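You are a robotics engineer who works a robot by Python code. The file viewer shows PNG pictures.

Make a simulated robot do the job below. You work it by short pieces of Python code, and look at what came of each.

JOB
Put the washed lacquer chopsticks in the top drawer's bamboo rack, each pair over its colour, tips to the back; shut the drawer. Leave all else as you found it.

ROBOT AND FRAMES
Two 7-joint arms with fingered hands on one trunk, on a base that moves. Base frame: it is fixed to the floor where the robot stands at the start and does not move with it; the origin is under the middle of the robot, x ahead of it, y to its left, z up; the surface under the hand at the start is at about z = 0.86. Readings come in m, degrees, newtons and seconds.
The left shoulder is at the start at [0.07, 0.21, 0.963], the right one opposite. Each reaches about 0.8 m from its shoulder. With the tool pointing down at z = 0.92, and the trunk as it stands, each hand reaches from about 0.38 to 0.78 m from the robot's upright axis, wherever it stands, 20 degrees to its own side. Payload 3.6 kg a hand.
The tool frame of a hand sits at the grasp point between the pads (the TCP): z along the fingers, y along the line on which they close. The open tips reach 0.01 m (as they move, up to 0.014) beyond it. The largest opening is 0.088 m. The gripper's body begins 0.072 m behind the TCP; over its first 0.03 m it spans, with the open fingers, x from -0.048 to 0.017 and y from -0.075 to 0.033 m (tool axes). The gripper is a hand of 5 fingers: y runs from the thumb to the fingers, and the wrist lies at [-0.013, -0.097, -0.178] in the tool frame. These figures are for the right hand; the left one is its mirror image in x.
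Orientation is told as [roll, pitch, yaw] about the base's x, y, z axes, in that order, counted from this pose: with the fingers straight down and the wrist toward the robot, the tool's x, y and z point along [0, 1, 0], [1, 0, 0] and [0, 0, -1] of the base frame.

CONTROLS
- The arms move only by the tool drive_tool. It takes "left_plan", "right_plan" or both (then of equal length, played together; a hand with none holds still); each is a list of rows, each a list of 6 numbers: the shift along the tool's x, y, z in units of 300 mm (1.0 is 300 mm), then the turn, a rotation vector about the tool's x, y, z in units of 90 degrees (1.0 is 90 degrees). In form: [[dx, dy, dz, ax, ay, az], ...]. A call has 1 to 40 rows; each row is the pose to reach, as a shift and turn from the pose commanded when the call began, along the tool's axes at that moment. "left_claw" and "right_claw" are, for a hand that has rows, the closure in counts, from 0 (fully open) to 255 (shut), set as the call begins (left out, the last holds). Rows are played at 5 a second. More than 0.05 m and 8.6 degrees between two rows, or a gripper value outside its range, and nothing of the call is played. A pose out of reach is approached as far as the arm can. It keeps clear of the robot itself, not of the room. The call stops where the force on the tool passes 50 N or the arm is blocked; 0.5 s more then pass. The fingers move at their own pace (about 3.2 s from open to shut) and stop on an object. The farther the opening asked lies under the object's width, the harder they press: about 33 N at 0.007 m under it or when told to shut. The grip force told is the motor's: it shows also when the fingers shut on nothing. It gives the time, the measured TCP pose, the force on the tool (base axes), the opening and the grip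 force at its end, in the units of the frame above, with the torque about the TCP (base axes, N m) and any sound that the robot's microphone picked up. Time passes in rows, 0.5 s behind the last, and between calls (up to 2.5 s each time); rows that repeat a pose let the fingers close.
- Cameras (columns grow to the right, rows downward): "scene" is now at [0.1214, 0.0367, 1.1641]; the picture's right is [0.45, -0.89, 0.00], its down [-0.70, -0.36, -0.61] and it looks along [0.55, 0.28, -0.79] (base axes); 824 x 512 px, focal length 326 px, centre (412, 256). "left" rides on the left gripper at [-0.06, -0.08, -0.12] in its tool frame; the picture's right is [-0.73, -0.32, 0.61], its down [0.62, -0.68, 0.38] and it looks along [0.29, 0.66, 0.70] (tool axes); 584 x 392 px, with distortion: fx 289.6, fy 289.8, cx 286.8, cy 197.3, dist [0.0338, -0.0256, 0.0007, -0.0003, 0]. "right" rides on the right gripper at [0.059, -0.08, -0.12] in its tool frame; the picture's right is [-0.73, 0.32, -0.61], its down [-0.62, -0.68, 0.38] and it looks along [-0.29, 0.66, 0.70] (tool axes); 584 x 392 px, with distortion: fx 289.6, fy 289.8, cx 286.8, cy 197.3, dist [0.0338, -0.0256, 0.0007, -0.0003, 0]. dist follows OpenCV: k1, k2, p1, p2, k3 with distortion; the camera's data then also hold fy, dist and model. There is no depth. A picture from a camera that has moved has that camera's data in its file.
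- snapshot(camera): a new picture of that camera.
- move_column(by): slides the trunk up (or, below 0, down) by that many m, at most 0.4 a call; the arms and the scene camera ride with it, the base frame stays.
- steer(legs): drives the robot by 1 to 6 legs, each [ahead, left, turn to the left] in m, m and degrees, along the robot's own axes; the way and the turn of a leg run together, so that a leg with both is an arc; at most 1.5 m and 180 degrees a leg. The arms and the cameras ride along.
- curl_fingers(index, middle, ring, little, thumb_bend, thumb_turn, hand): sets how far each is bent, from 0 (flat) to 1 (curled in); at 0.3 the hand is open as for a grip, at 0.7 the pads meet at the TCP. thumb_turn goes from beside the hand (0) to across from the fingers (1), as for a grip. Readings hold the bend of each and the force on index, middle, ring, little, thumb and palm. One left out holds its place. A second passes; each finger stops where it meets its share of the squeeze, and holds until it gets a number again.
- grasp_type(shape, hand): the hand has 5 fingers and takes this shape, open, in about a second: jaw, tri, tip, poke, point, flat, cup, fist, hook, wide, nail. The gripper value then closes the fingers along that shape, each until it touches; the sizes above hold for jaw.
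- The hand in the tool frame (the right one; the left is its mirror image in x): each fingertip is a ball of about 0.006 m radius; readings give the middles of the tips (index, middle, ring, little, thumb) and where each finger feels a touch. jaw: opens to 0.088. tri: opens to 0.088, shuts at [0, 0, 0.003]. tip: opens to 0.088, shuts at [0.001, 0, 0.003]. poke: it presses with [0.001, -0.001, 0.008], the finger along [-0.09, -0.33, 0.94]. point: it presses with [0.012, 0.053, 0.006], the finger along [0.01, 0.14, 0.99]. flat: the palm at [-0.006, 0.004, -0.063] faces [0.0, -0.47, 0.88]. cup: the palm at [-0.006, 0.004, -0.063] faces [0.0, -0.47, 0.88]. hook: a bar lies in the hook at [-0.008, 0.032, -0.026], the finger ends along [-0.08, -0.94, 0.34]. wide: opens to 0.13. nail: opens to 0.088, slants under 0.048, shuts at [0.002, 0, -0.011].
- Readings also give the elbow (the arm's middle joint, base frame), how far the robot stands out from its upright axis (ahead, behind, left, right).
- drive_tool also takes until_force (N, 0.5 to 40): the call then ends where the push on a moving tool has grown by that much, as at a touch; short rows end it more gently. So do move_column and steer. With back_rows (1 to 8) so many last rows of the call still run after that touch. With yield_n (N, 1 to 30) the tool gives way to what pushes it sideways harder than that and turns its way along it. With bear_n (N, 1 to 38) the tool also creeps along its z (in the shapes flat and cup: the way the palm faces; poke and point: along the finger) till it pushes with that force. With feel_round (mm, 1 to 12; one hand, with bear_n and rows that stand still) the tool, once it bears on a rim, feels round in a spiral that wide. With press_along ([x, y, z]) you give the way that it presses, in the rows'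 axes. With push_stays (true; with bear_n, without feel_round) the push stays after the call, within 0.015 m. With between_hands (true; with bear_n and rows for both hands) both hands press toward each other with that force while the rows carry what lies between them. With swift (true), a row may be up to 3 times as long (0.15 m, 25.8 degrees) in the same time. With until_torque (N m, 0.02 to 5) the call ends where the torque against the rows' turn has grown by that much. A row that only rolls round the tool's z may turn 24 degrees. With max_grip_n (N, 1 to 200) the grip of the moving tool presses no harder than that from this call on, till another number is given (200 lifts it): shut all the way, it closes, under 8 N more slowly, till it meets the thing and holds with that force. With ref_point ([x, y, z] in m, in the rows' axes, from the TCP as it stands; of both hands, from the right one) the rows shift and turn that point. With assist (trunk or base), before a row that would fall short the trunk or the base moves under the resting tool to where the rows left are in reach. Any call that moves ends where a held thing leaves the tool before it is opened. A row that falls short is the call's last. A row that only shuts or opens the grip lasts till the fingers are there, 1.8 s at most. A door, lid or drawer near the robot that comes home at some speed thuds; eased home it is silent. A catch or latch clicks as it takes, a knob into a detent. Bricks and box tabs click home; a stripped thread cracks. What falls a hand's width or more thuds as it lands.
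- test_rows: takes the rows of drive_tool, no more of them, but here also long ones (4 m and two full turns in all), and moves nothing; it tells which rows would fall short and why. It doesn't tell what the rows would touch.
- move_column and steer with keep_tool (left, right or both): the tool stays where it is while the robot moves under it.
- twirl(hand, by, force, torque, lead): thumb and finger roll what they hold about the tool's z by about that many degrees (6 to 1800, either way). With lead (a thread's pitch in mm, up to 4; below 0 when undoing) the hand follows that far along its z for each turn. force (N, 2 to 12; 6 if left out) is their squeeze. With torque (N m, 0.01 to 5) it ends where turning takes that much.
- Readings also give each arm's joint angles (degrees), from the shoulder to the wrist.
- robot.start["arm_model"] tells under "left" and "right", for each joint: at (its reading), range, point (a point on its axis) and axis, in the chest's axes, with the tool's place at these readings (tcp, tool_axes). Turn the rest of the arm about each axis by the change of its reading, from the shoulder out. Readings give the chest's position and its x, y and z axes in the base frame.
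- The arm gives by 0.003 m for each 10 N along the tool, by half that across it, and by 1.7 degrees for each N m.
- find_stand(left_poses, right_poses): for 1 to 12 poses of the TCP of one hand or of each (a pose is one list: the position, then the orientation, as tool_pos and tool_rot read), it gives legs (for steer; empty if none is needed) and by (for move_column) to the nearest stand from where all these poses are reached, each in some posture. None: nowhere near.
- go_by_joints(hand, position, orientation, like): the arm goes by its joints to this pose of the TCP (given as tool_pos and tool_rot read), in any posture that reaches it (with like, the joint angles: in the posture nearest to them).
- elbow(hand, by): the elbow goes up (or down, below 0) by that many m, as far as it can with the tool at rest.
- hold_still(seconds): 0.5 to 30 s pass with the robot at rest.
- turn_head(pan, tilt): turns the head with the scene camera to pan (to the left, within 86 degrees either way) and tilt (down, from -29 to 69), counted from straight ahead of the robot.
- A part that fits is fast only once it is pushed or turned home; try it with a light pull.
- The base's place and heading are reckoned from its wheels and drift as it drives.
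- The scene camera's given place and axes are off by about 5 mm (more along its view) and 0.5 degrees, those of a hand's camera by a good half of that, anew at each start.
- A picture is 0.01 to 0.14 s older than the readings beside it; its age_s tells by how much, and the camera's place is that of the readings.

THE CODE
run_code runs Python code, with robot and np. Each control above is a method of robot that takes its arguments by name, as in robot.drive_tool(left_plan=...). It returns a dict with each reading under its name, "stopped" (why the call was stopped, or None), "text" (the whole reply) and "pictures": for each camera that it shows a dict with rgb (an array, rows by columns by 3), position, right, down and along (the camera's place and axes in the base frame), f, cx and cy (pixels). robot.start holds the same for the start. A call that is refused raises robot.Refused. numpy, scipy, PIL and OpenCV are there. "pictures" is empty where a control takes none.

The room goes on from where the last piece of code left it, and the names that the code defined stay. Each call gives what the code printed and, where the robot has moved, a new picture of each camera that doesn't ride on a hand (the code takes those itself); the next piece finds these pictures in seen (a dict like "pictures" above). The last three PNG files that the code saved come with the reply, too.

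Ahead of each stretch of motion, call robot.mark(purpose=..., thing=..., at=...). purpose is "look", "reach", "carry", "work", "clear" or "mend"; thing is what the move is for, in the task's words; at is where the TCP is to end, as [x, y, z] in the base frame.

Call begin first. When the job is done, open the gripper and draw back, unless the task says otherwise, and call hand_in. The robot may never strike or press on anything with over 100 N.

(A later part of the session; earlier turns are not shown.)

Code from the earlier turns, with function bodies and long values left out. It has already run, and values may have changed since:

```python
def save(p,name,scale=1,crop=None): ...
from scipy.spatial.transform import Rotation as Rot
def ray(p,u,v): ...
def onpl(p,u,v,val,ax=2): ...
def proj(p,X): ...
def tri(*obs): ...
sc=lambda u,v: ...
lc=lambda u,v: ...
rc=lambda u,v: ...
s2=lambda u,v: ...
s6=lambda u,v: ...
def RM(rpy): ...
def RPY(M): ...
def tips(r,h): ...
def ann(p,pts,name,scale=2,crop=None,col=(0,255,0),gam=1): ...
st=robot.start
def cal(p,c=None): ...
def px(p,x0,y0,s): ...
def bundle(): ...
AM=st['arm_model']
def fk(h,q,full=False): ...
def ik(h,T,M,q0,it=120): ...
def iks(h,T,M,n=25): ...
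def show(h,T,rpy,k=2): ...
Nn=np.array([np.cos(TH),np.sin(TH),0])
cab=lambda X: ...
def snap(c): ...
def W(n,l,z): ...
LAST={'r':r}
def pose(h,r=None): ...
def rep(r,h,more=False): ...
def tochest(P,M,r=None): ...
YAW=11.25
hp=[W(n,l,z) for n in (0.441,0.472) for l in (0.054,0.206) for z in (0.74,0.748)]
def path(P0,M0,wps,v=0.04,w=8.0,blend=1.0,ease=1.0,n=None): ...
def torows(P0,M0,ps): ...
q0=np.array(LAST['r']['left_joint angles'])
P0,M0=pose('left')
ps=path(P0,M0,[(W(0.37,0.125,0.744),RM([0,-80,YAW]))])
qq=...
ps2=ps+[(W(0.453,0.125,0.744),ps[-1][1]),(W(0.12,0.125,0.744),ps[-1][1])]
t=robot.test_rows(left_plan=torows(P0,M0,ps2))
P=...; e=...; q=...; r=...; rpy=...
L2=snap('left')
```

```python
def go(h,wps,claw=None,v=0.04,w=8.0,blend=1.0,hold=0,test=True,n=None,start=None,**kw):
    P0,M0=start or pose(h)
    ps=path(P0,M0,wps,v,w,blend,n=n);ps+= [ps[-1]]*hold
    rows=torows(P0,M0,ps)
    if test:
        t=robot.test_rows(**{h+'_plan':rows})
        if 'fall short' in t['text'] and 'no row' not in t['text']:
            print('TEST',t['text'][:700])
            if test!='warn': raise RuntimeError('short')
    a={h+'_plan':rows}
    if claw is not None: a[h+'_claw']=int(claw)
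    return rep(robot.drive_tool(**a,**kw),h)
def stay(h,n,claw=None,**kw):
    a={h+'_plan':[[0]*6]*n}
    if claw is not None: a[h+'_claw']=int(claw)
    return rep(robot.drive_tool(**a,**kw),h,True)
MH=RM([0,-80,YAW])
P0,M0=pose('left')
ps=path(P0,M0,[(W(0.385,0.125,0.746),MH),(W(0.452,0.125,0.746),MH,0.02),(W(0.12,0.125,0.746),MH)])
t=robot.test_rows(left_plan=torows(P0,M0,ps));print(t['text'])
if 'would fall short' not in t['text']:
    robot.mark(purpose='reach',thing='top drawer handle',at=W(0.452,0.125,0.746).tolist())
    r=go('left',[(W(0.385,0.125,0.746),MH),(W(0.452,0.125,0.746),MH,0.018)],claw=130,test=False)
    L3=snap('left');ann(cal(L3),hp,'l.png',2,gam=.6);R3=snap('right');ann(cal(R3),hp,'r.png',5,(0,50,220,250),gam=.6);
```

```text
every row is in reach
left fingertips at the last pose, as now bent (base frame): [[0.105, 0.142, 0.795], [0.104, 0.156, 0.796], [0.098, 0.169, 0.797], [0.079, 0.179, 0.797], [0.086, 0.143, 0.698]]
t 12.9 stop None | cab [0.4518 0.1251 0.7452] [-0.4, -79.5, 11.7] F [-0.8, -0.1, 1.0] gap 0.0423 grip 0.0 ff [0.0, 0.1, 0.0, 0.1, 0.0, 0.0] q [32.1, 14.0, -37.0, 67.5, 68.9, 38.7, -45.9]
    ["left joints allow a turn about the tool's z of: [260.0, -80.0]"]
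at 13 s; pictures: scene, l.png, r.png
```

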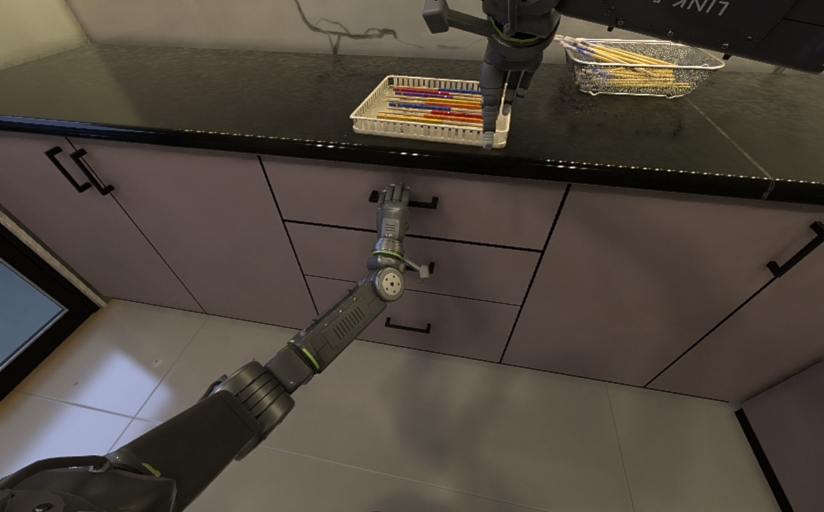

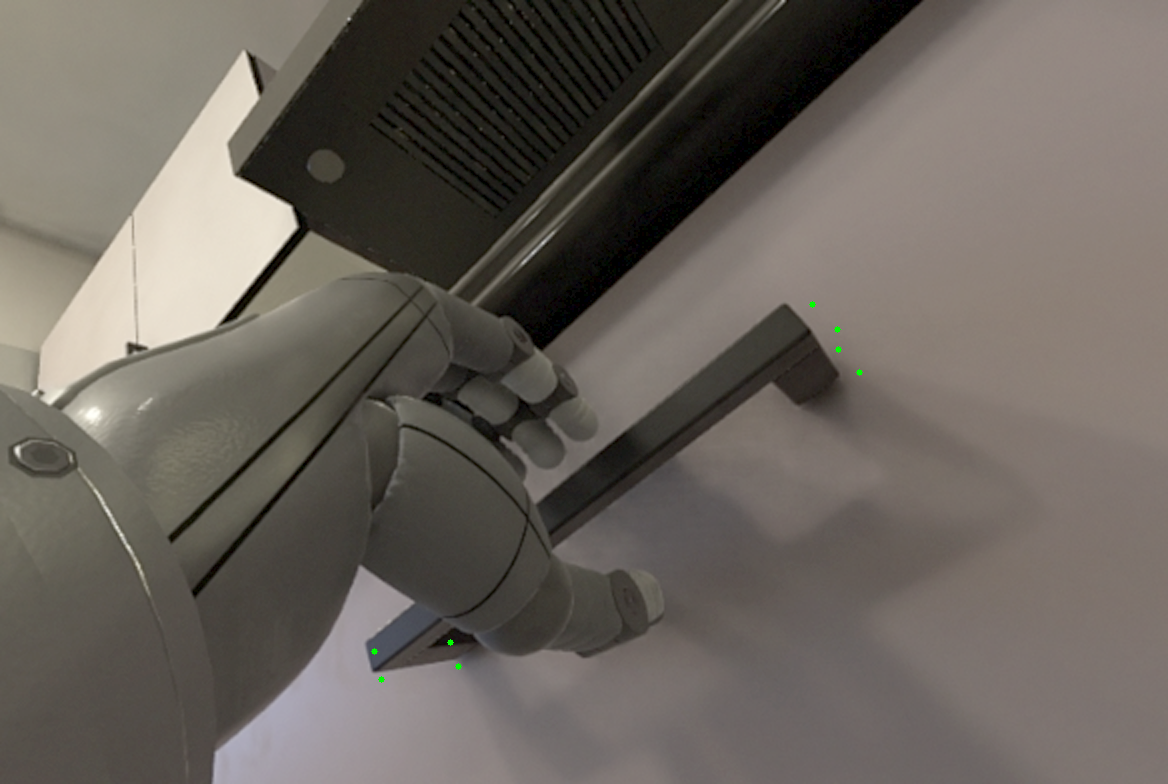

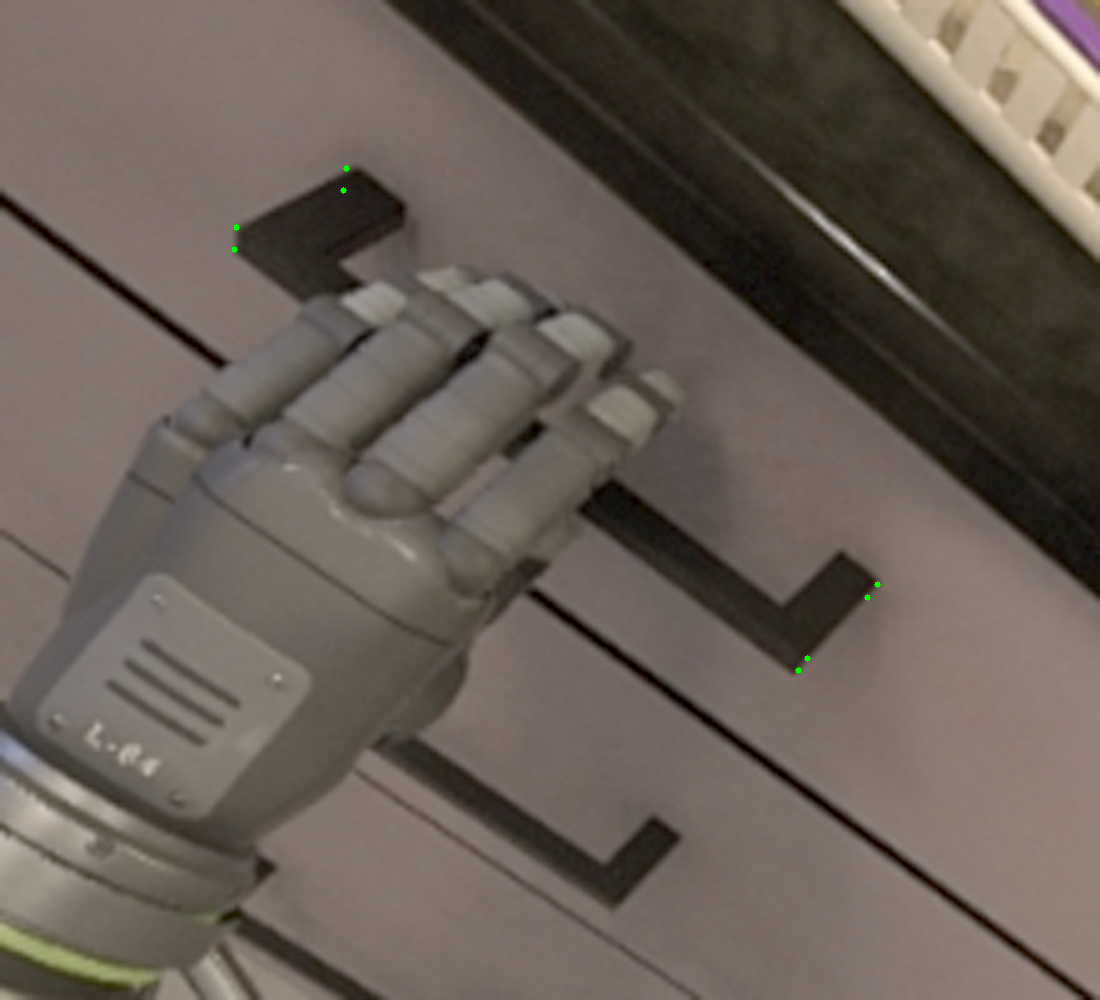

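```python
robot.mark(purpose='work',thing='top drawer',at=W(0.212,0.125,0.746).tolist())
r=stay('left',1,255)
r=go('left',[(W(0.212,0.125,0.746),MH)],v=0.018,blend=2.0,yield_n=8)
S2=snap('scene');ann(cal(S2),[],'s.png',3,(200,120,620,360),gam=.7)
R4=snap('right');ann(cal(R4),[],'r.png',2,gam=.7);
```

```text
t 15.5 stop None | cab [0.4557 0.1237 0.7435] [3.3, -79.4, 8.4] F [8.0, 1.7, -0.2] gap 0.0001 grip 32.9 ff [14.1, 5.8, 3.8, 8.8, 29.7, 0.1] q [32.4, 14.0, -37.1, 67.0, 68.8, 38.4, -46.1]
    ['left_mean force: [1.65, 0.16, 0.35]', 'left_touch: [[-0.0047, 0.0041, -0.0051], [0.0105, 0.0048, -0.0065], [0.0229, 0.0047, -0.0057], [0.0354, 0.0045, -0.0087], [-0.001, -0.004, -0.0045]]', 'right_mean force: [0.02, 0.1, -0.08]', "left joints allow a turn about the tool's z of: [260.0, -80.0]"]
    tips [[-0.0054, 0.0022, 0.0021], [0.0093, -0.001, 0.0013], [0.023, 0.003, 0.0005], [0.0356, 0.0061, -0.0086], [-0.0002, -0.0051, 0.0013]] bend [0.72, 0.73, 0.71, 0.7, 0.68, 1.0] elbow [-0.0057  0.2532  0.7218]
t 19.5 stop None | cab [0.2104 0.1279 0.7452] [-1.4, -80.1, 12.6] F [2.8, 1.4, -5.3] gap 0.0001 grip 32.9 ff [0.5, 0.2, 1.9, 6.0, 34.5, 0.1] q [-12.1, 24.1, -29.7, 119.3, 68.4, 40.7, -65.1]
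    ['left_touch: [[-0.0067, 0.0044, -0.0085], -, [0.0224, 0.0041, -0.0094], [0.0366, 0.0039, -0.0081], [-0.0014, -0.0047, -0.0052]]', "left joints allow a turn about the tool's z of: [150.0, -80.0]"]
at 20 s; pictures: scene, s.png, r.png
```

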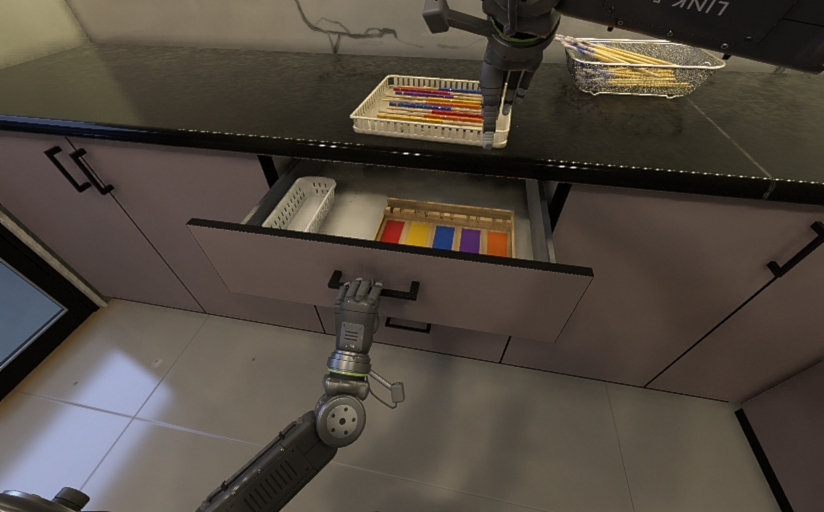

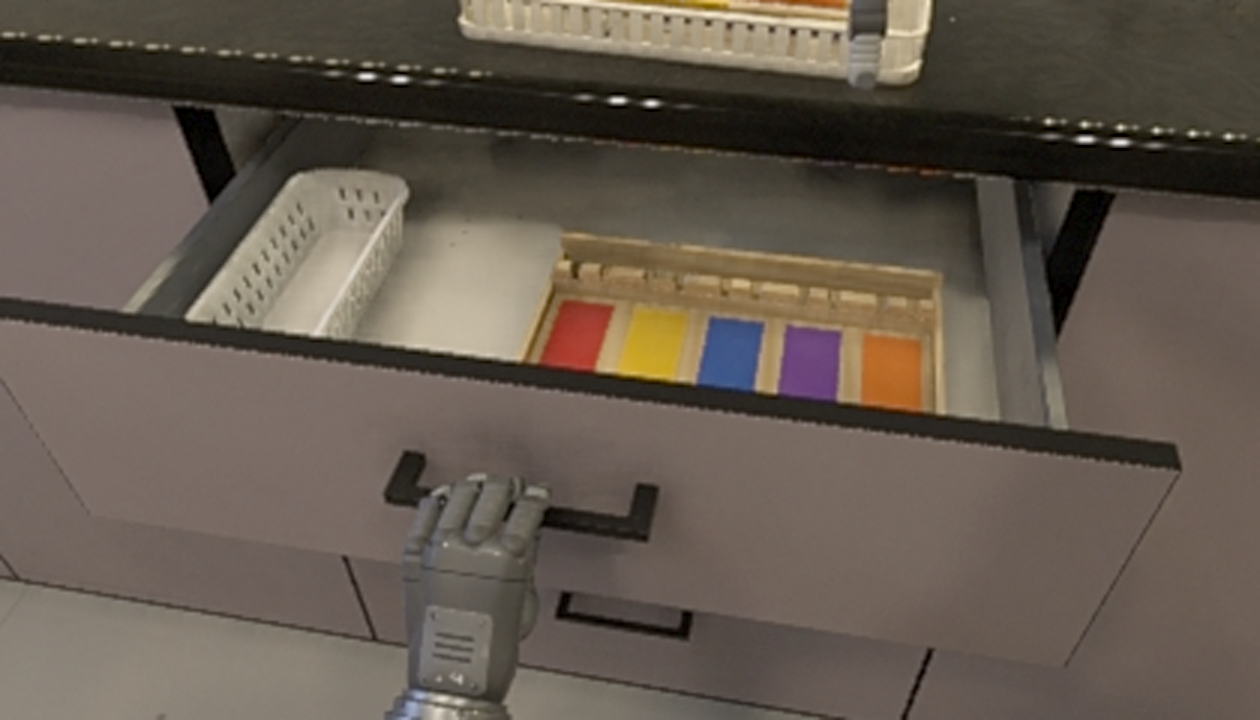

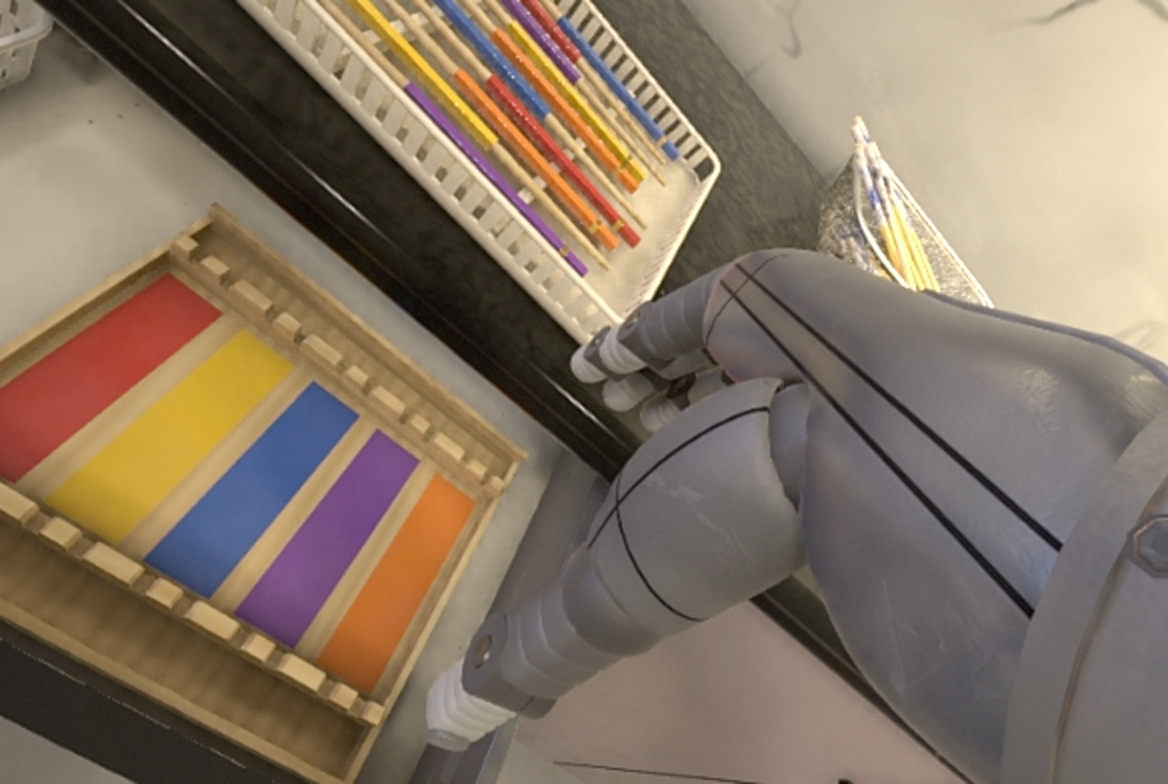

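```python
a=px(cal(S2),200,120,3);c=px(cal(R4),0,0,2)
for nm,o in dict(BL=[a(563,234),c(215,204)],BR=[a(942,272),c(527,456)],redBL=[a(564,300),c(168,273)],redBR=[a(614,305),c(221,314)],yBL=[a(635,307),c(243,329)],yBR=[a(689,312),c(293,368)],bBL=[a(709,316),c(313,381)],bBR=[a(765,322),c(359,416)],pBL=[a(786,325),c(377,430)],pBR=[a(842,330),c(419,461)],oBL=[a(863,335),c(436,474)],oBR=[a(921,339),c(476,503)],tooth1=[a(591,267),c(215,265)],tooth3=[a(740,283),c(357,374)],tooth4=[a(819,293),c(419,423)]).items():
    Xx,e=tri(*o);print(nm,cab(Xx),e)
for uv in [(1181,470),(1176,447),(0,322),(0,298)]: print(uv,cab(onpl(*a(*uv),0.828)))
print('counter edge',[cab(onpl(*c(*uv),0.85)) for uv in [(0,0),(300,225),(590,465)]])
ann(cal(R4),[],'r.png',6,(60,90,290,280),gam=.9);ann(cal(R4),[],'r2.png',6,(0,220,230,392),gam=.9);ann(cal(S2),[],'s.png',9,(365,185,525,265),gam=.9);
```

```text
BL [0.5246 0.1864 0.6951] [0.0009, 0.0009]
BR [ 0.5211 -0.12    0.6973] [0.0005, 0.0005]
redBL [0.4711 0.1747 0.6695] [0.0011, 0.0011]
redBR [0.4687 0.1324 0.6718] [0.0005, 0.0005]
yBL [0.4699 0.1154 0.6711] [0.0005, 0.0005]
yBR [0.4664 0.0716 0.6749] [0.0006, 0.0006]
bBL [0.4703 0.0556 0.6698] [0.0002, 0.0002]
bBR [0.4691 0.012  0.6708] [0.0009, 0.0009]
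pBL [ 0.4686 -0.0051  0.6707] [0.0003, 0.0003]
pBR [ 0.4681 -0.0475  0.6719] [0.001, 0.001]
oBL [ 0.4693 -0.065   0.6687] [0.0, 0.0]
oBR [ 0.4686 -0.1079  0.6713] [0.0006, 0.0006]
tooth1 [0.4832 0.1535 0.6961] [0.0008, 0.0008]
tooth3 [0.4831 0.0344 0.6956] [0.0005, 0.0005]
tooth4 [ 0.4833 -0.0264  0.6936] [0.001, 0.001]
(1181, 470) [ 0.2106 -0.1903  0.828 ]
(1176, 447) [ 0.2252 -0.1908  0.828 ]
(0, 322) [0.2123 0.4169 0.828 ]
(0, 298) [0.231 0.43  0.828]
counter edge [array([0.4266, 0.2419, 0.85  ]), array([0.4366, 0.1017, 0.85  ]), array([ 0.4367, -0.0995,  0.85  ])]
at 20 s; pictures: r.png, r2.png, s.png
```

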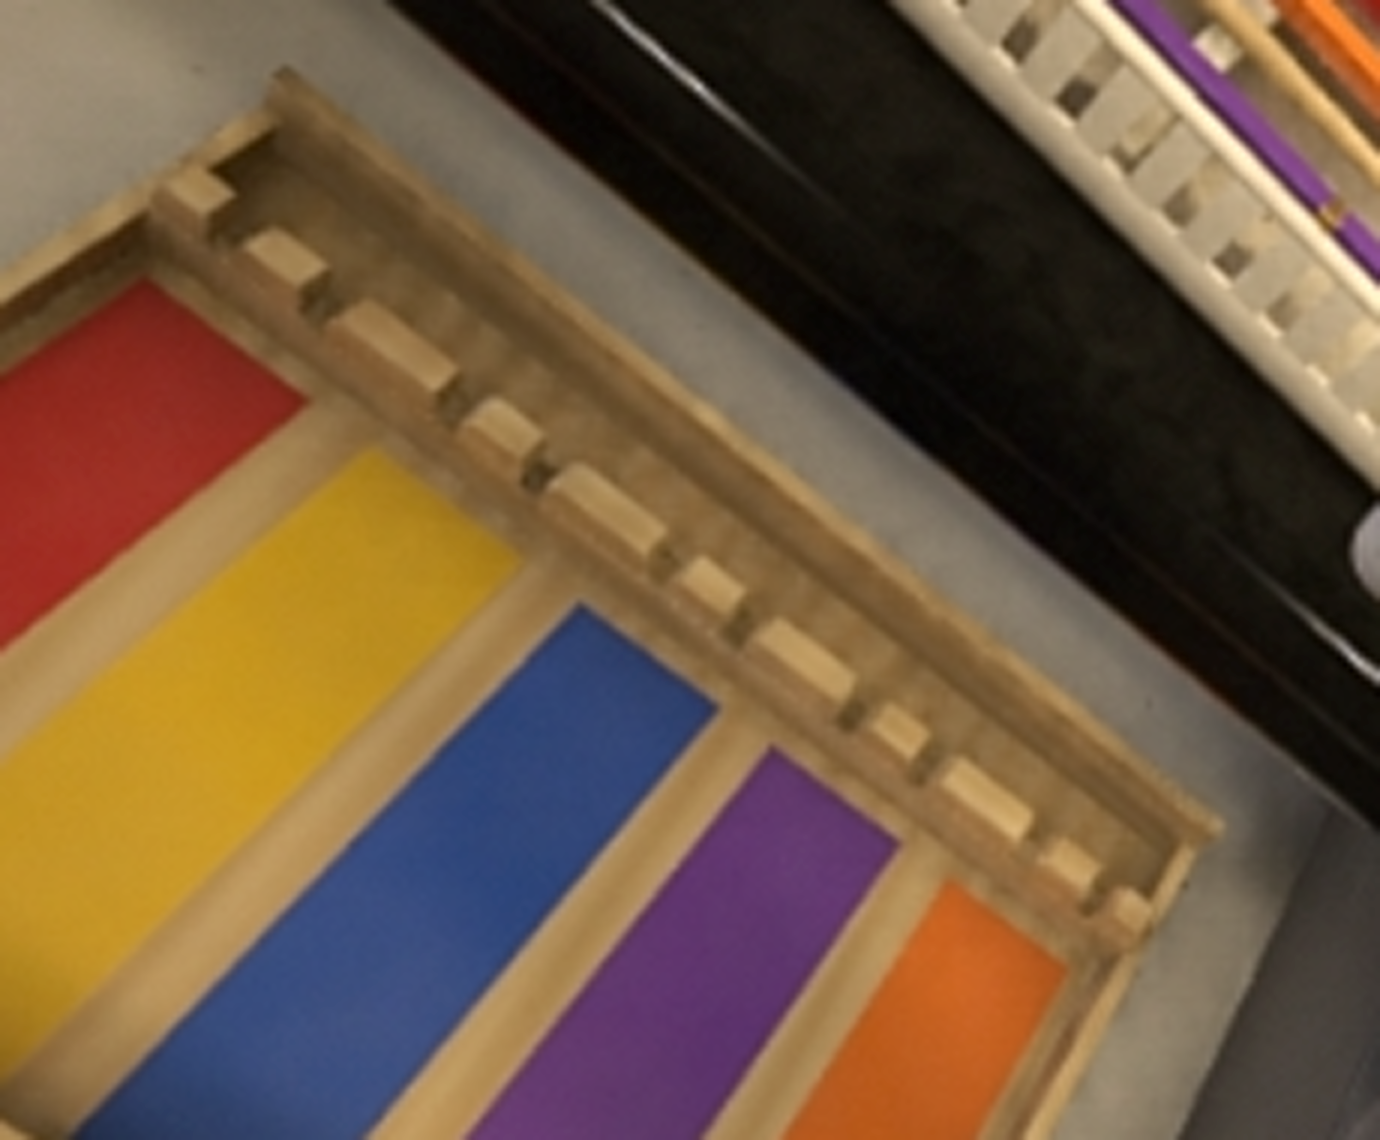

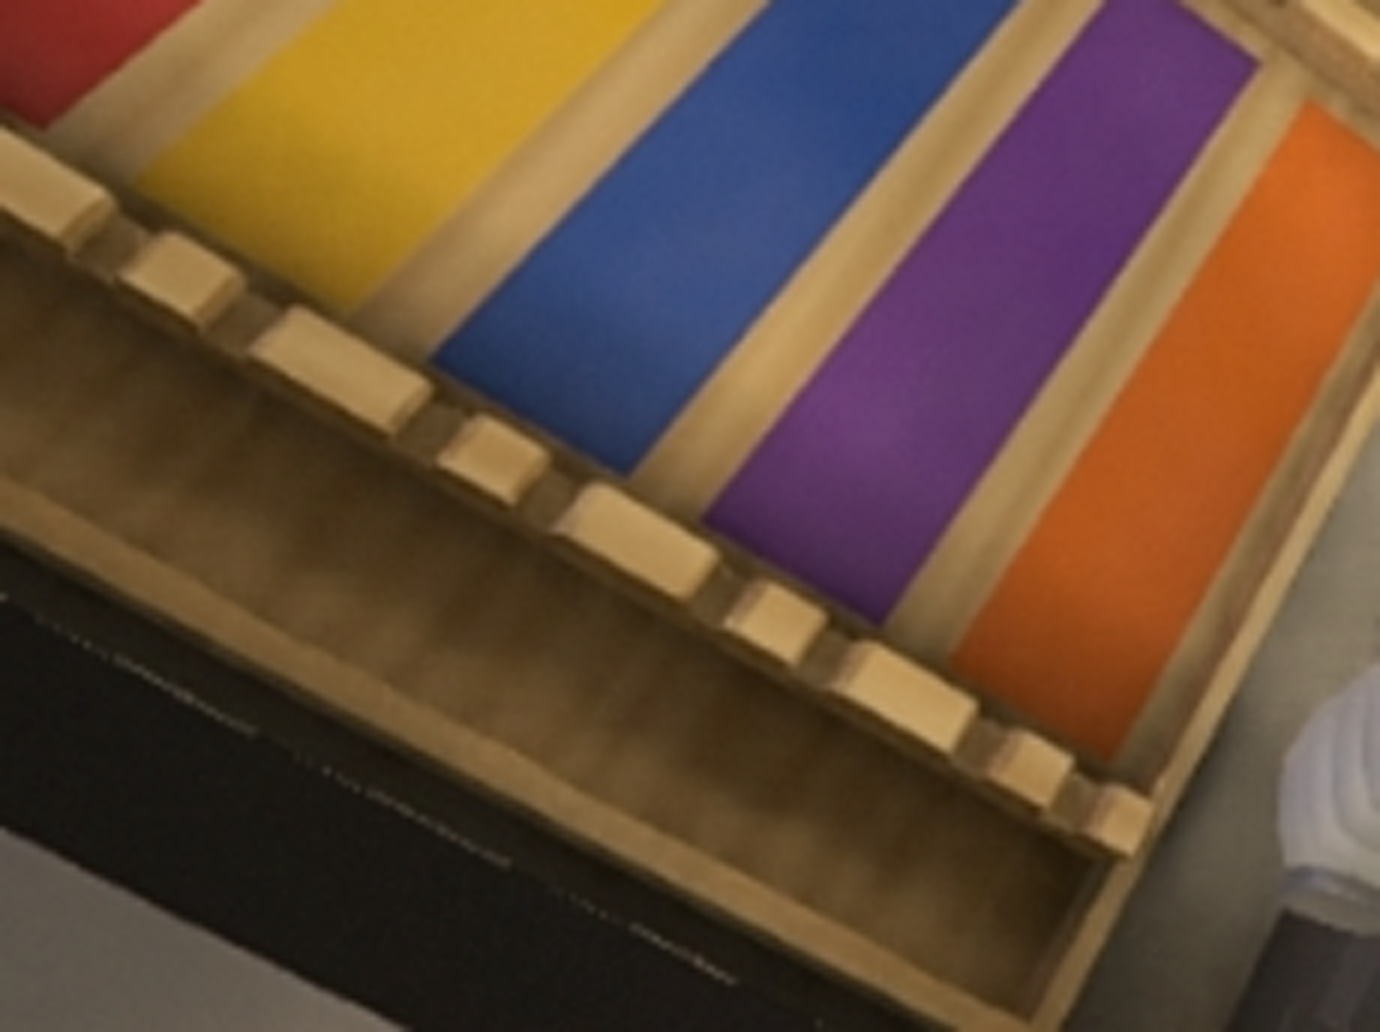

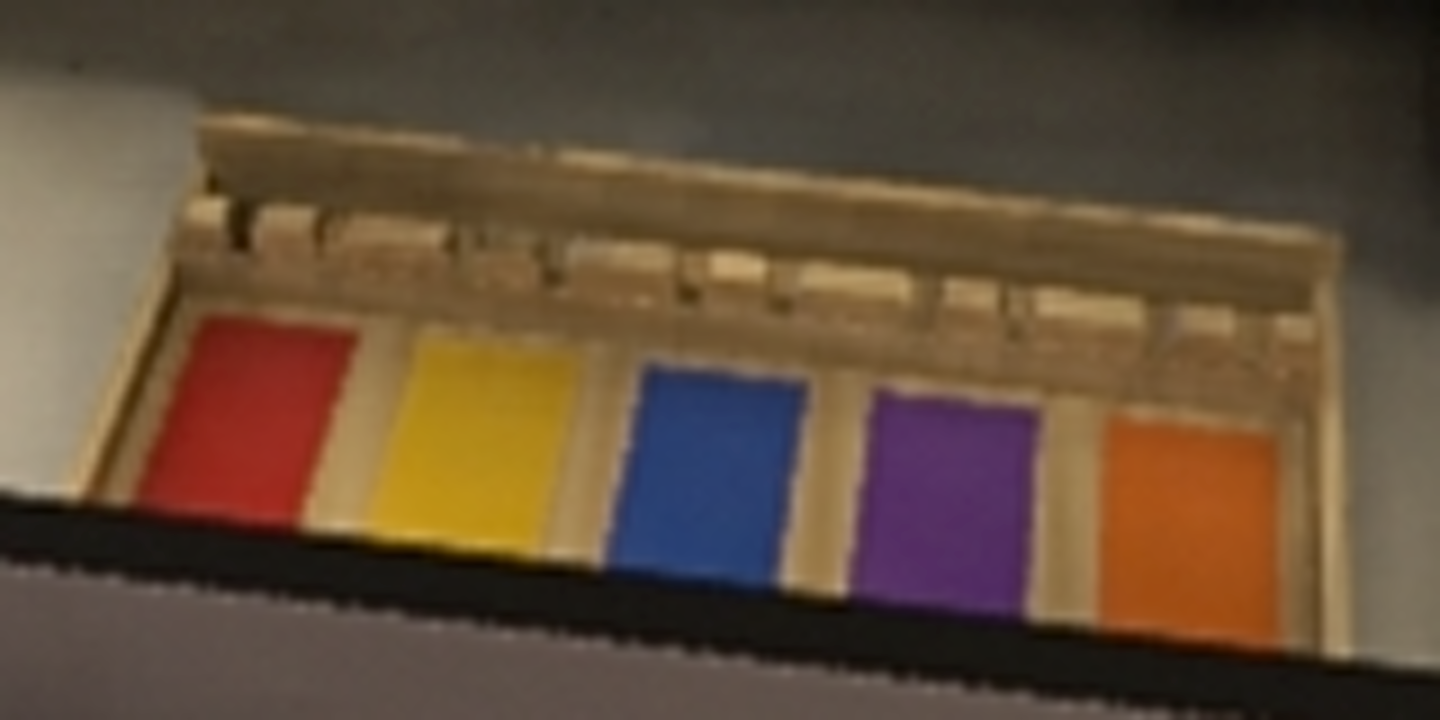

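```python
P0,M0=pose('right');ch=cab(LAST['r']['chest position']);print(ch)
for z in (0.95,0.85,0.78,0.72,0.66,0.60,0.54):
    Mx=RM([0,-25,YAW+140])
    ps=[(W(ch[0]+0.40,ch[1]-0.05,(z+0.98)/2),RM([0,-15,YAW+70])),(W(ch[0]+0.30,ch[1],z),Mx)]+[(W(ch[0]+x,ch[1],z),Mx) for x in np.arange(0.28,-0.01,-0.02)]
    t=robot.test_rows(right_plan=torows(P0,M0,ps));print(z,t['text'].split('\n')[0][:300])
```

```text
[-0.2538 -0.0146  0.9625]
0.95 right hand would fall short: row 2, 3, 4, 5, 6, 7, 8, 9, 10, 11, 12, 13, 14, 15, 16, 17 (row 2: joint 6, 7 at its end (1 is at the shoulder); short by 0.105 m and 67.0 degrees; the last pose is in reach with the trunk moved by -0.35 m; with assist the robot looks for a place from which the rows are 
0.85 right hand would fall short: row 1, 2, 3, 4, 5, 6, 7, 8, 9, 10, 11, 12, 13, 14, 15, 16, 17 (row 1: joint 7 at its end (1 is at the shoulder); short by 0.004 m and 1.0 degrees; the last pose is in reach with the trunk moved by 0.25 m; with assist the robot looks for a place from which the rows are in
0.78 right hand would fall short: row 2, 3, 4, 5, 6, 7, 8, 9, 10, 11, 12, 13, 14, 15, 16, 17 (row 2: joint 7 at its end (1 is at the shoulder); short by 0.151 m and 72.0 degrees; the last pose is in reach with the trunk moved by 0.15 m; with assist the robot looks for a place from which the rows are in r
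0.72 right hand would fall short: row 2, 3, 4, 5, 6, 7, 8, 9, 10, 11, 12, 13, 14, 15, 16, 17 (row 2: joint 7 at its end (1 is at the shoulder); short by 0.17 m and 71.0 degrees; the last pose is in reach with the trunk moved by 0.1 m; with assist the robot looks for a place from which the rows are in rea
0.66 right hand would fall short: row 2, 3, 4, 5, 6, 7, 8, 16, 17 (row 2: joint 7 at its end (1 is at the shoulder); short by 0.194 m and 71.0 degrees; the last pose is in reach with the trunk moved by 0.05 m; with assist the robot looks for a place from which the rows are in reach)
0.6 right hand would fall short: row 2, 3, 4, 5, 6, 7, 8, 9 (row 2: joint 3, 5 at its end (1 is at the shoulder); short by 0.046 m and 15.0 degrees; another posture of the arm reaches the last pose; with assist the robot looks for a place from which the rows are in reach)
0.54 right hand would fall short: row 2, 3, 4, 5, 6, 7, 8, 9, 10, 11, 12, 13, 14 (row 2: joint 3, 5 at its end (1 is at the shoulder); short by 0.055 m and 16.0 degrees; another posture of the arm reaches the last pose; with assist the robot looks for a place from which the rows are in reach)
at 20 s; pictures: scene
```

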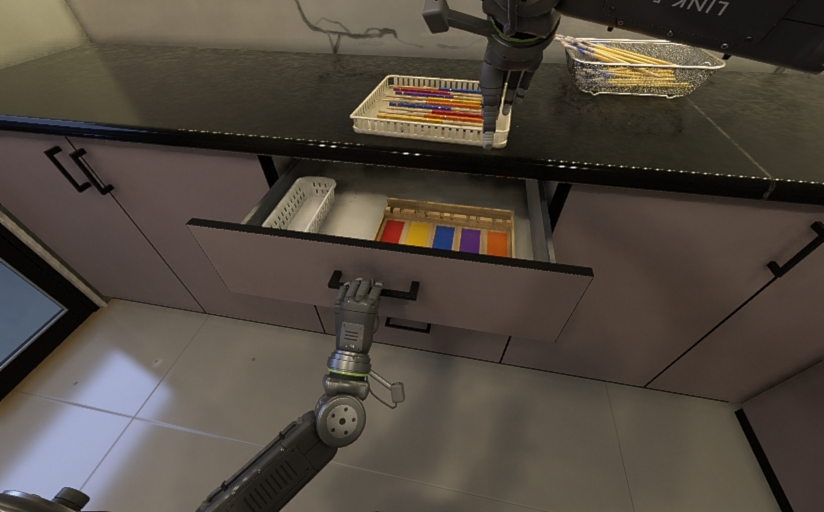

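```python
def bestq(h,T,M,q0):
    rg=np.array(AM[h]['range']);best=None
    for j1,j3 in ((60,-70),(80,-95),(100,-115),(40,-55)):
        qq=np.array(q0,float);qq[0]=j1;qq[2]=j3
        q,e=ik(h,np.array(T,float),M,qq)
        if e<1e-3:
            m=np.minimum(q-rg[:,0],rg[:,1]-q).min()
            if best is None or m>best[0]: best=(round(m),q.round(),fk(h,q,True)[2][3].round(2))
    return best
for up in (0.08,0.14,0.2):
    print('up',up)
    for h,sg in (('left',-1),('right',1)):
        print(h,'far ',bestq(h,[0.715 if h=='left' else 0.695,0.03,0.88-0.963-up],RM([0,0,-3]),[100,18,-110,62,81,-50,47]))
        print(h,'near',bestq(h,[0.50,0.03,0.88-0.963-up],RM([0,0,-3]),[100,18,-110,62,81,-50,47]))
        for y in (-0.16,0.1):
            print(h,'put ',y,bestq(h,[0.265,y,0.69-0.963-up],RM([0,0,90*sg]),[70,40,-80,120,75,-55,0]))
```

```text
up 0.08
left far  (27, array([  99.,    4., -111.,   45.,   86.,  -54.,   45.]), array([0.37, 0.2 , 0.04]))
left near (15, array([ 116.,   25., -116.,  114.,   66.,  -66.,   94.]), array([0.33, 0.31, 0.11]))
left put  -0.16 (30, array([  63.,    7., -102.,  111.,   47.,  -51.,   23.]), array([ 0.34,  0.22, -0.14]))
left put  0.1 (7, array([ 27.,  60., -65., 137.,  63., -54., -25.]), array([ 0.16,  0.46, -0.15]))
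right far  (18, array([ 100.,   -5., -112.,   42.,   83.,  -59.,   57.]), array([ 0.37, -0.16,  0.04]))
right near (10, array([ 114.,   12., -113.,  105.,   70.,  -71.,  102.]), array([ 0.35, -0.25,  0.11]))
right put  -0.16 (8, array([ 41.,  74., -80., 136.,  75., -42., -36.]), array([ 0.14, -0.5 , -0.08]))
right put  0.1 (24, array([  73.,   16., -112.,  120.,   44.,  -43.,   31.]), array([ 0.36, -0.27, -0.1 ]))
up 0.14
left far  (27, array([  89.,    5., -100.,   44.,   71.,  -54.,   46.]), array([ 0.38,  0.21, -0.01]))
left near (17, array([ 108.,   23., -119.,  114.,   57.,  -64.,  100.]), array([0.35, 0.31, 0.08]))
left put  -0.16 (30, array([  57.,    7., -105.,  103.,   42.,  -46.,   19.]), array([ 0.32,  0.22, -0.17]))
left put  0.1 (16, array([ 23.,  57., -68., 128.,  59., -48., -31.]), array([ 0.15,  0.45, -0.17]))
right far  (19, array([  89.,   -4., -102.,   41.,   68.,  -59.,   58.]), array([ 0.37, -0.16, -0.01]))
right near (11, array([ 107.,   10., -117.,  105.,   62.,  -70.,  107.]), array([ 0.36, -0.24,  0.08]))
right put  -0.16 (17, array([ 37.,  69., -85., 127.,  71., -36., -40.]), array([ 0.15, -0.49, -0.11]))
right put  0.1 (32, array([  56.,   18., -105.,  112.,   40.,  -45.,   17.]), array([ 0.31, -0.28, -0.17]))
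up 0.2
left far  (26, array([ 78.,   3., -86.,  39.,  55., -53.,  43.]), array([ 0.37,  0.19, -0.06]))
left near (18, array([ 101.,   21., -122.,  111.,   47.,  -63.,  105.]), array([0.36, 0.3 , 0.04]))
left put  -0.16 (31, array([ 39.,   8., -95.,  93.,  39., -46.,   1.]), array([ 0.26,  0.22, -0.24]))
left put  0.1 (27, array([ 19.,  53., -71., 117.,  58., -42., -38.]), array([ 0.15,  0.44, -0.19]))
right far  (16, array([ 78.,  -7., -89.,  34.,  51., -58.,  55.]), array([ 0.36, -0.15, -0.06]))
right near (13, array([  99.,    8., -120.,  102.,   54.,  -68.,  111.]), array([ 0.37, -0.23,  0.04]))
right put  -0.16 (28, array([ 34.,  63., -88., 116.,  71., -30., -46.]), array([ 0.16, -0.47, -0.14]))
right put  0.1 (40, array([  50.,   17., -107.,  102.,   37.,  -38.,   12.]), array([ 0.3 , -0.27, -0.2 ]))
at 20 s; pictures: none, as the robot has not moved
```

```python
robot.mark(purpose='work',thing='top drawer',at=W(0.133,0.128,0.745).tolist())
P0,M0=pose('left')
r=go('left',[(P0-0.077*Nn,M0)],v=0.012,blend=1.0,yield_n=8,until_force=20)
R5=snap('right');ann(cal(R5),[],'r.png',2,gam=.8);S3=snap('scene')
```

```text
t 23.1 stop None | cab [0.1333 0.1285 0.7451] [-1.4, -80.1, 12.6] F [1.5, 2.8, -5.3] gap 0.0001 grip 33.6 ff [0.5, 0.3, 1.8, 6.1, 34.5, 0.1] q [-24.9, 28.7, -32.0, 127.9, 61.5, 47.3, -63.8]
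    ['left_touch: [[-0.0064, 0.0041, -0.0092], [0.01, 0.0042, -0.0095], [0.0227, 0.0042, -0.0085], [0.0366, 0.0045, -0.0089], [-0.001, -0.0046, -0.0053]]', "left joints allow a turn about the tool's z of: [80.0, -80.0]"]
at 23 s; pictures: scene, r.png
```

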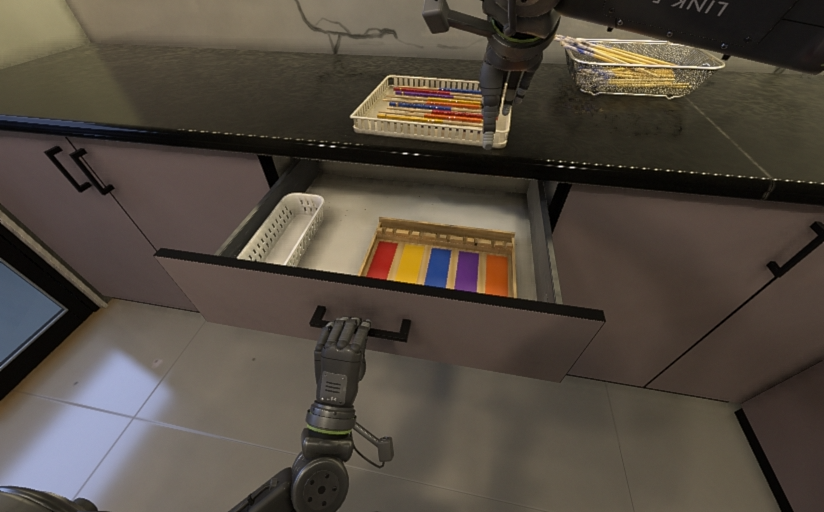

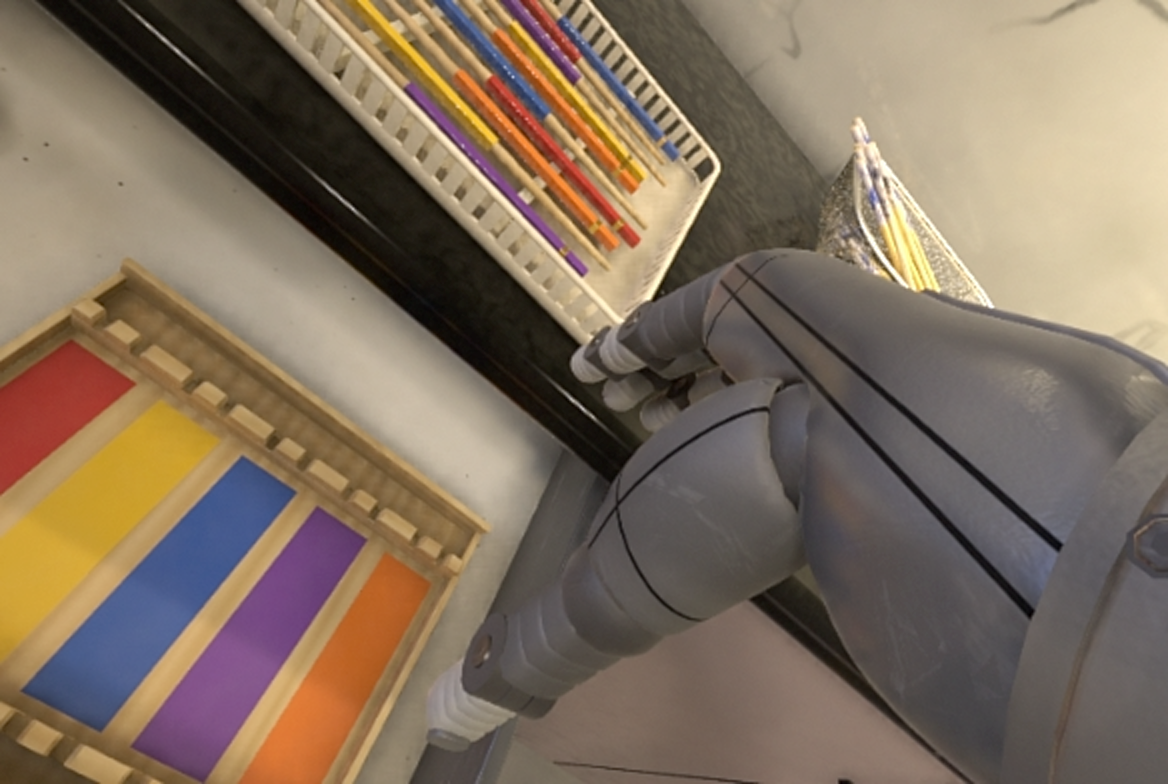

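```python
robot.mark(purpose='clear',thing='top drawer handle',at=W(0.09,0.14,0.917).tolist())
r=stay('left',1,150)
r=go('left',[(W(0.09,0.14,0.747),MH)],v=0.025,blend=0.6)
r=rep(robot.move_column(by=0.17),'left',True)
print(r['chest position'],cab(r['right_tool_pos']))
R6=snap('right');ann(cal(R6),[],'r.png',2,gam=.8);S4=snap('scene')
```

```text
t 25.5 stop None | cab [0.1335 0.1283 0.7449] [0.6, -80.2, 10.8] F [-0.2, -0.3, 0.0] gap 0.0361 grip 0.1 ff [0.0, 0.0, 0.0, 0.1, 0.0, 0.0] q [-24.8, 28.7, -31.9, 127.7, 61.4, 47.2, -63.9]
    ['left_mean force: [-0.03, 0.02, -0.89]', 'right_mean force: [-0.11, 0.09, -0.17]', "left joints allow a turn about the tool's z of: [80.0, -90.0]"]
    tips [[-0.0051, 0.0236, 0.0023], [0.0104, 0.0236, 0.0033], [0.0234, 0.0235, 0.0], [0.0356, 0.0265, -0.0092], [0.0001, -0.0246, 0.0022]] bend [0.54, 0.54, 0.54, 0.54, 0.53, 1.0] elbow [-0.281   0.3291  0.703 ]
t 26.9 stop None | cab [0.0898 0.1388 0.7489] [-4.9, -80.1, 15.8] F [0.6, 1.4, -0.5] gap 0.0366 grip 0.0 ff [0.0, 0.0, 0.1, 0.0, 0.1, 0.1] q [-33.2, 33.7, -32.2, 132.4, 57.5, 52.5, -60.9]
    ["left joints allow a turn about the tool's z of: [60.0, -90.0]"]
t 29.6 stop None | cab [0.0899 0.1393 0.9174] [-4.9, -80.2, 15.7] F [-0.2, -0.3, -0.1] gap 0.0366 grip 0.0 ff [0.0, 0.0, 0.0, 0.0, 0.0, 0.0] q [-33.0, 34.0, -32.4, 132.3, 57.7, 52.9, -61.0]
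    tips [[-0.0051, 0.0236, 0.0023], [0.0104, 0.0236, 0.0033], [0.0234, 0.0235, 0.0], [0.0356, 0.0265, -0.0092], [0.0001, -0.0246, 0.0022]] bend [0.54, 0.54, 0.54, 0.54, 0.51, 1.0] elbow [-0.3117  0.353   0.8981]
[-0.2486, -0.0648, 1.1317] [ 0.3106 -0.0186  1.1553]
at 30 s; pictures: scene, r.png
```

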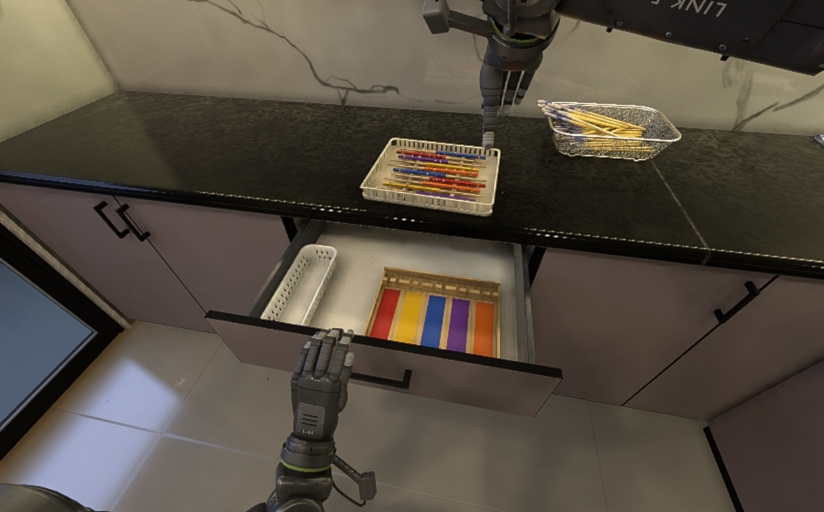

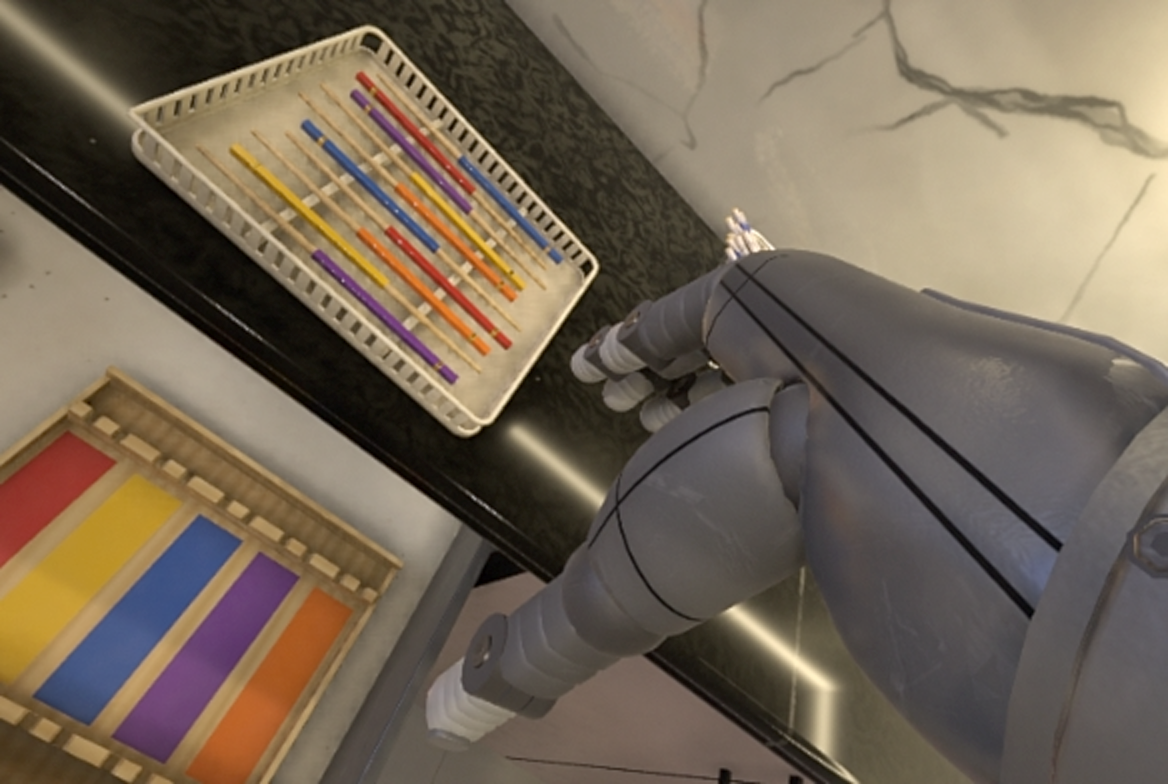

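```python
def fromchest(T,r=None):
    r=r or LAST['r'];C=np.array(r['chest axes']);return np.array(r['chest position'])+C.T@np.array(T)
for h,T,yw,like in (('left',[0.50,0.10,-0.16],-3,[95,35,-108,110,60,-60,80]),('right',[0.52,-0.24,-0.15],10,[95,45,-108,105,70,-50,55])):
    P=fromchest(T);rpy=[0,0,YAW+yw]
    q,e=ik(h,*tochest(P,RM(rpy)),like);print(h,q.round(),e,cab(P))
    q0=np.array(LAST['r'][h+'_joint angles'])
    for s_ in np.linspace(0,1,7): print('   ',cab(fromchest(fk(h,q0+(q-q0)*s_)[0])))
    robot.mark(purpose='reach',thing='lacquer chopsticks',at=P.tolist())
    try: r=rep(robot.go_by_joints(hand=h,position=P.tolist(),orientation=rpy,like=q.tolist()),h,True)
    except robot.Refused as ex: print('REF',ex)
```

```text
left [ 107.   41. -106.  120.   61.  -72.   83.] 8.211511261387011e-07 [0.243  0.086  0.9707]
    [0.0868 0.1379 0.9177]
    [0.1137 0.0094 0.9558]
    [ 0.0958 -0.0827  0.9685]
    [ 0.0803 -0.1178  0.9443]
    [ 0.1043 -0.0936  0.9104]
    [ 0.1694 -0.0206  0.9094]
    [0.2429 0.086  0.9708]
REF it found no way there; nothing moved
right [ 109.   64. -107.  117.   70.  -60.   49.] 4.175031642870747e-05 [ 0.2638 -0.254   0.9809]
    [ 0.3088 -0.0213  1.1555]
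    [0.2658 0.0452 1.1567]
    [0.267  0.0599 1.2192]
    [0.325  0.0014 1.257 ]
    [ 0.3804 -0.1024  1.2087]
    [ 0.3653 -0.1991  1.0928]
    [ 0.2637 -0.2539  0.981 ]
t 33.0 stop None | cab [ 0.2641 -0.2554  0.9811] [0.3, 0.2, 21.2] F [-0.7, -0.2, -0.2] gap 0.088 grip 0.0 ff [0.0, 0.0, 0.0, 0.1, 0.0, 0.1] q [104.4, 65.1, -102.2, 116.6, 69.3, -61.3, 48.3]
    tips [[0.0049, 0.0488, 0.0022], [-0.0094, 0.0502, 0.0033], [-0.0237, 0.0486, -0.0003], [-0.036, 0.0478, -0.0159], [0.0, -0.05, 0.0003]] bend [0.3, 0.3, 0.3, 0.3, 0.3, 0.97] elbow [-0.037  -0.4955  1.164 ]
at 33 s; pictures: scene
```

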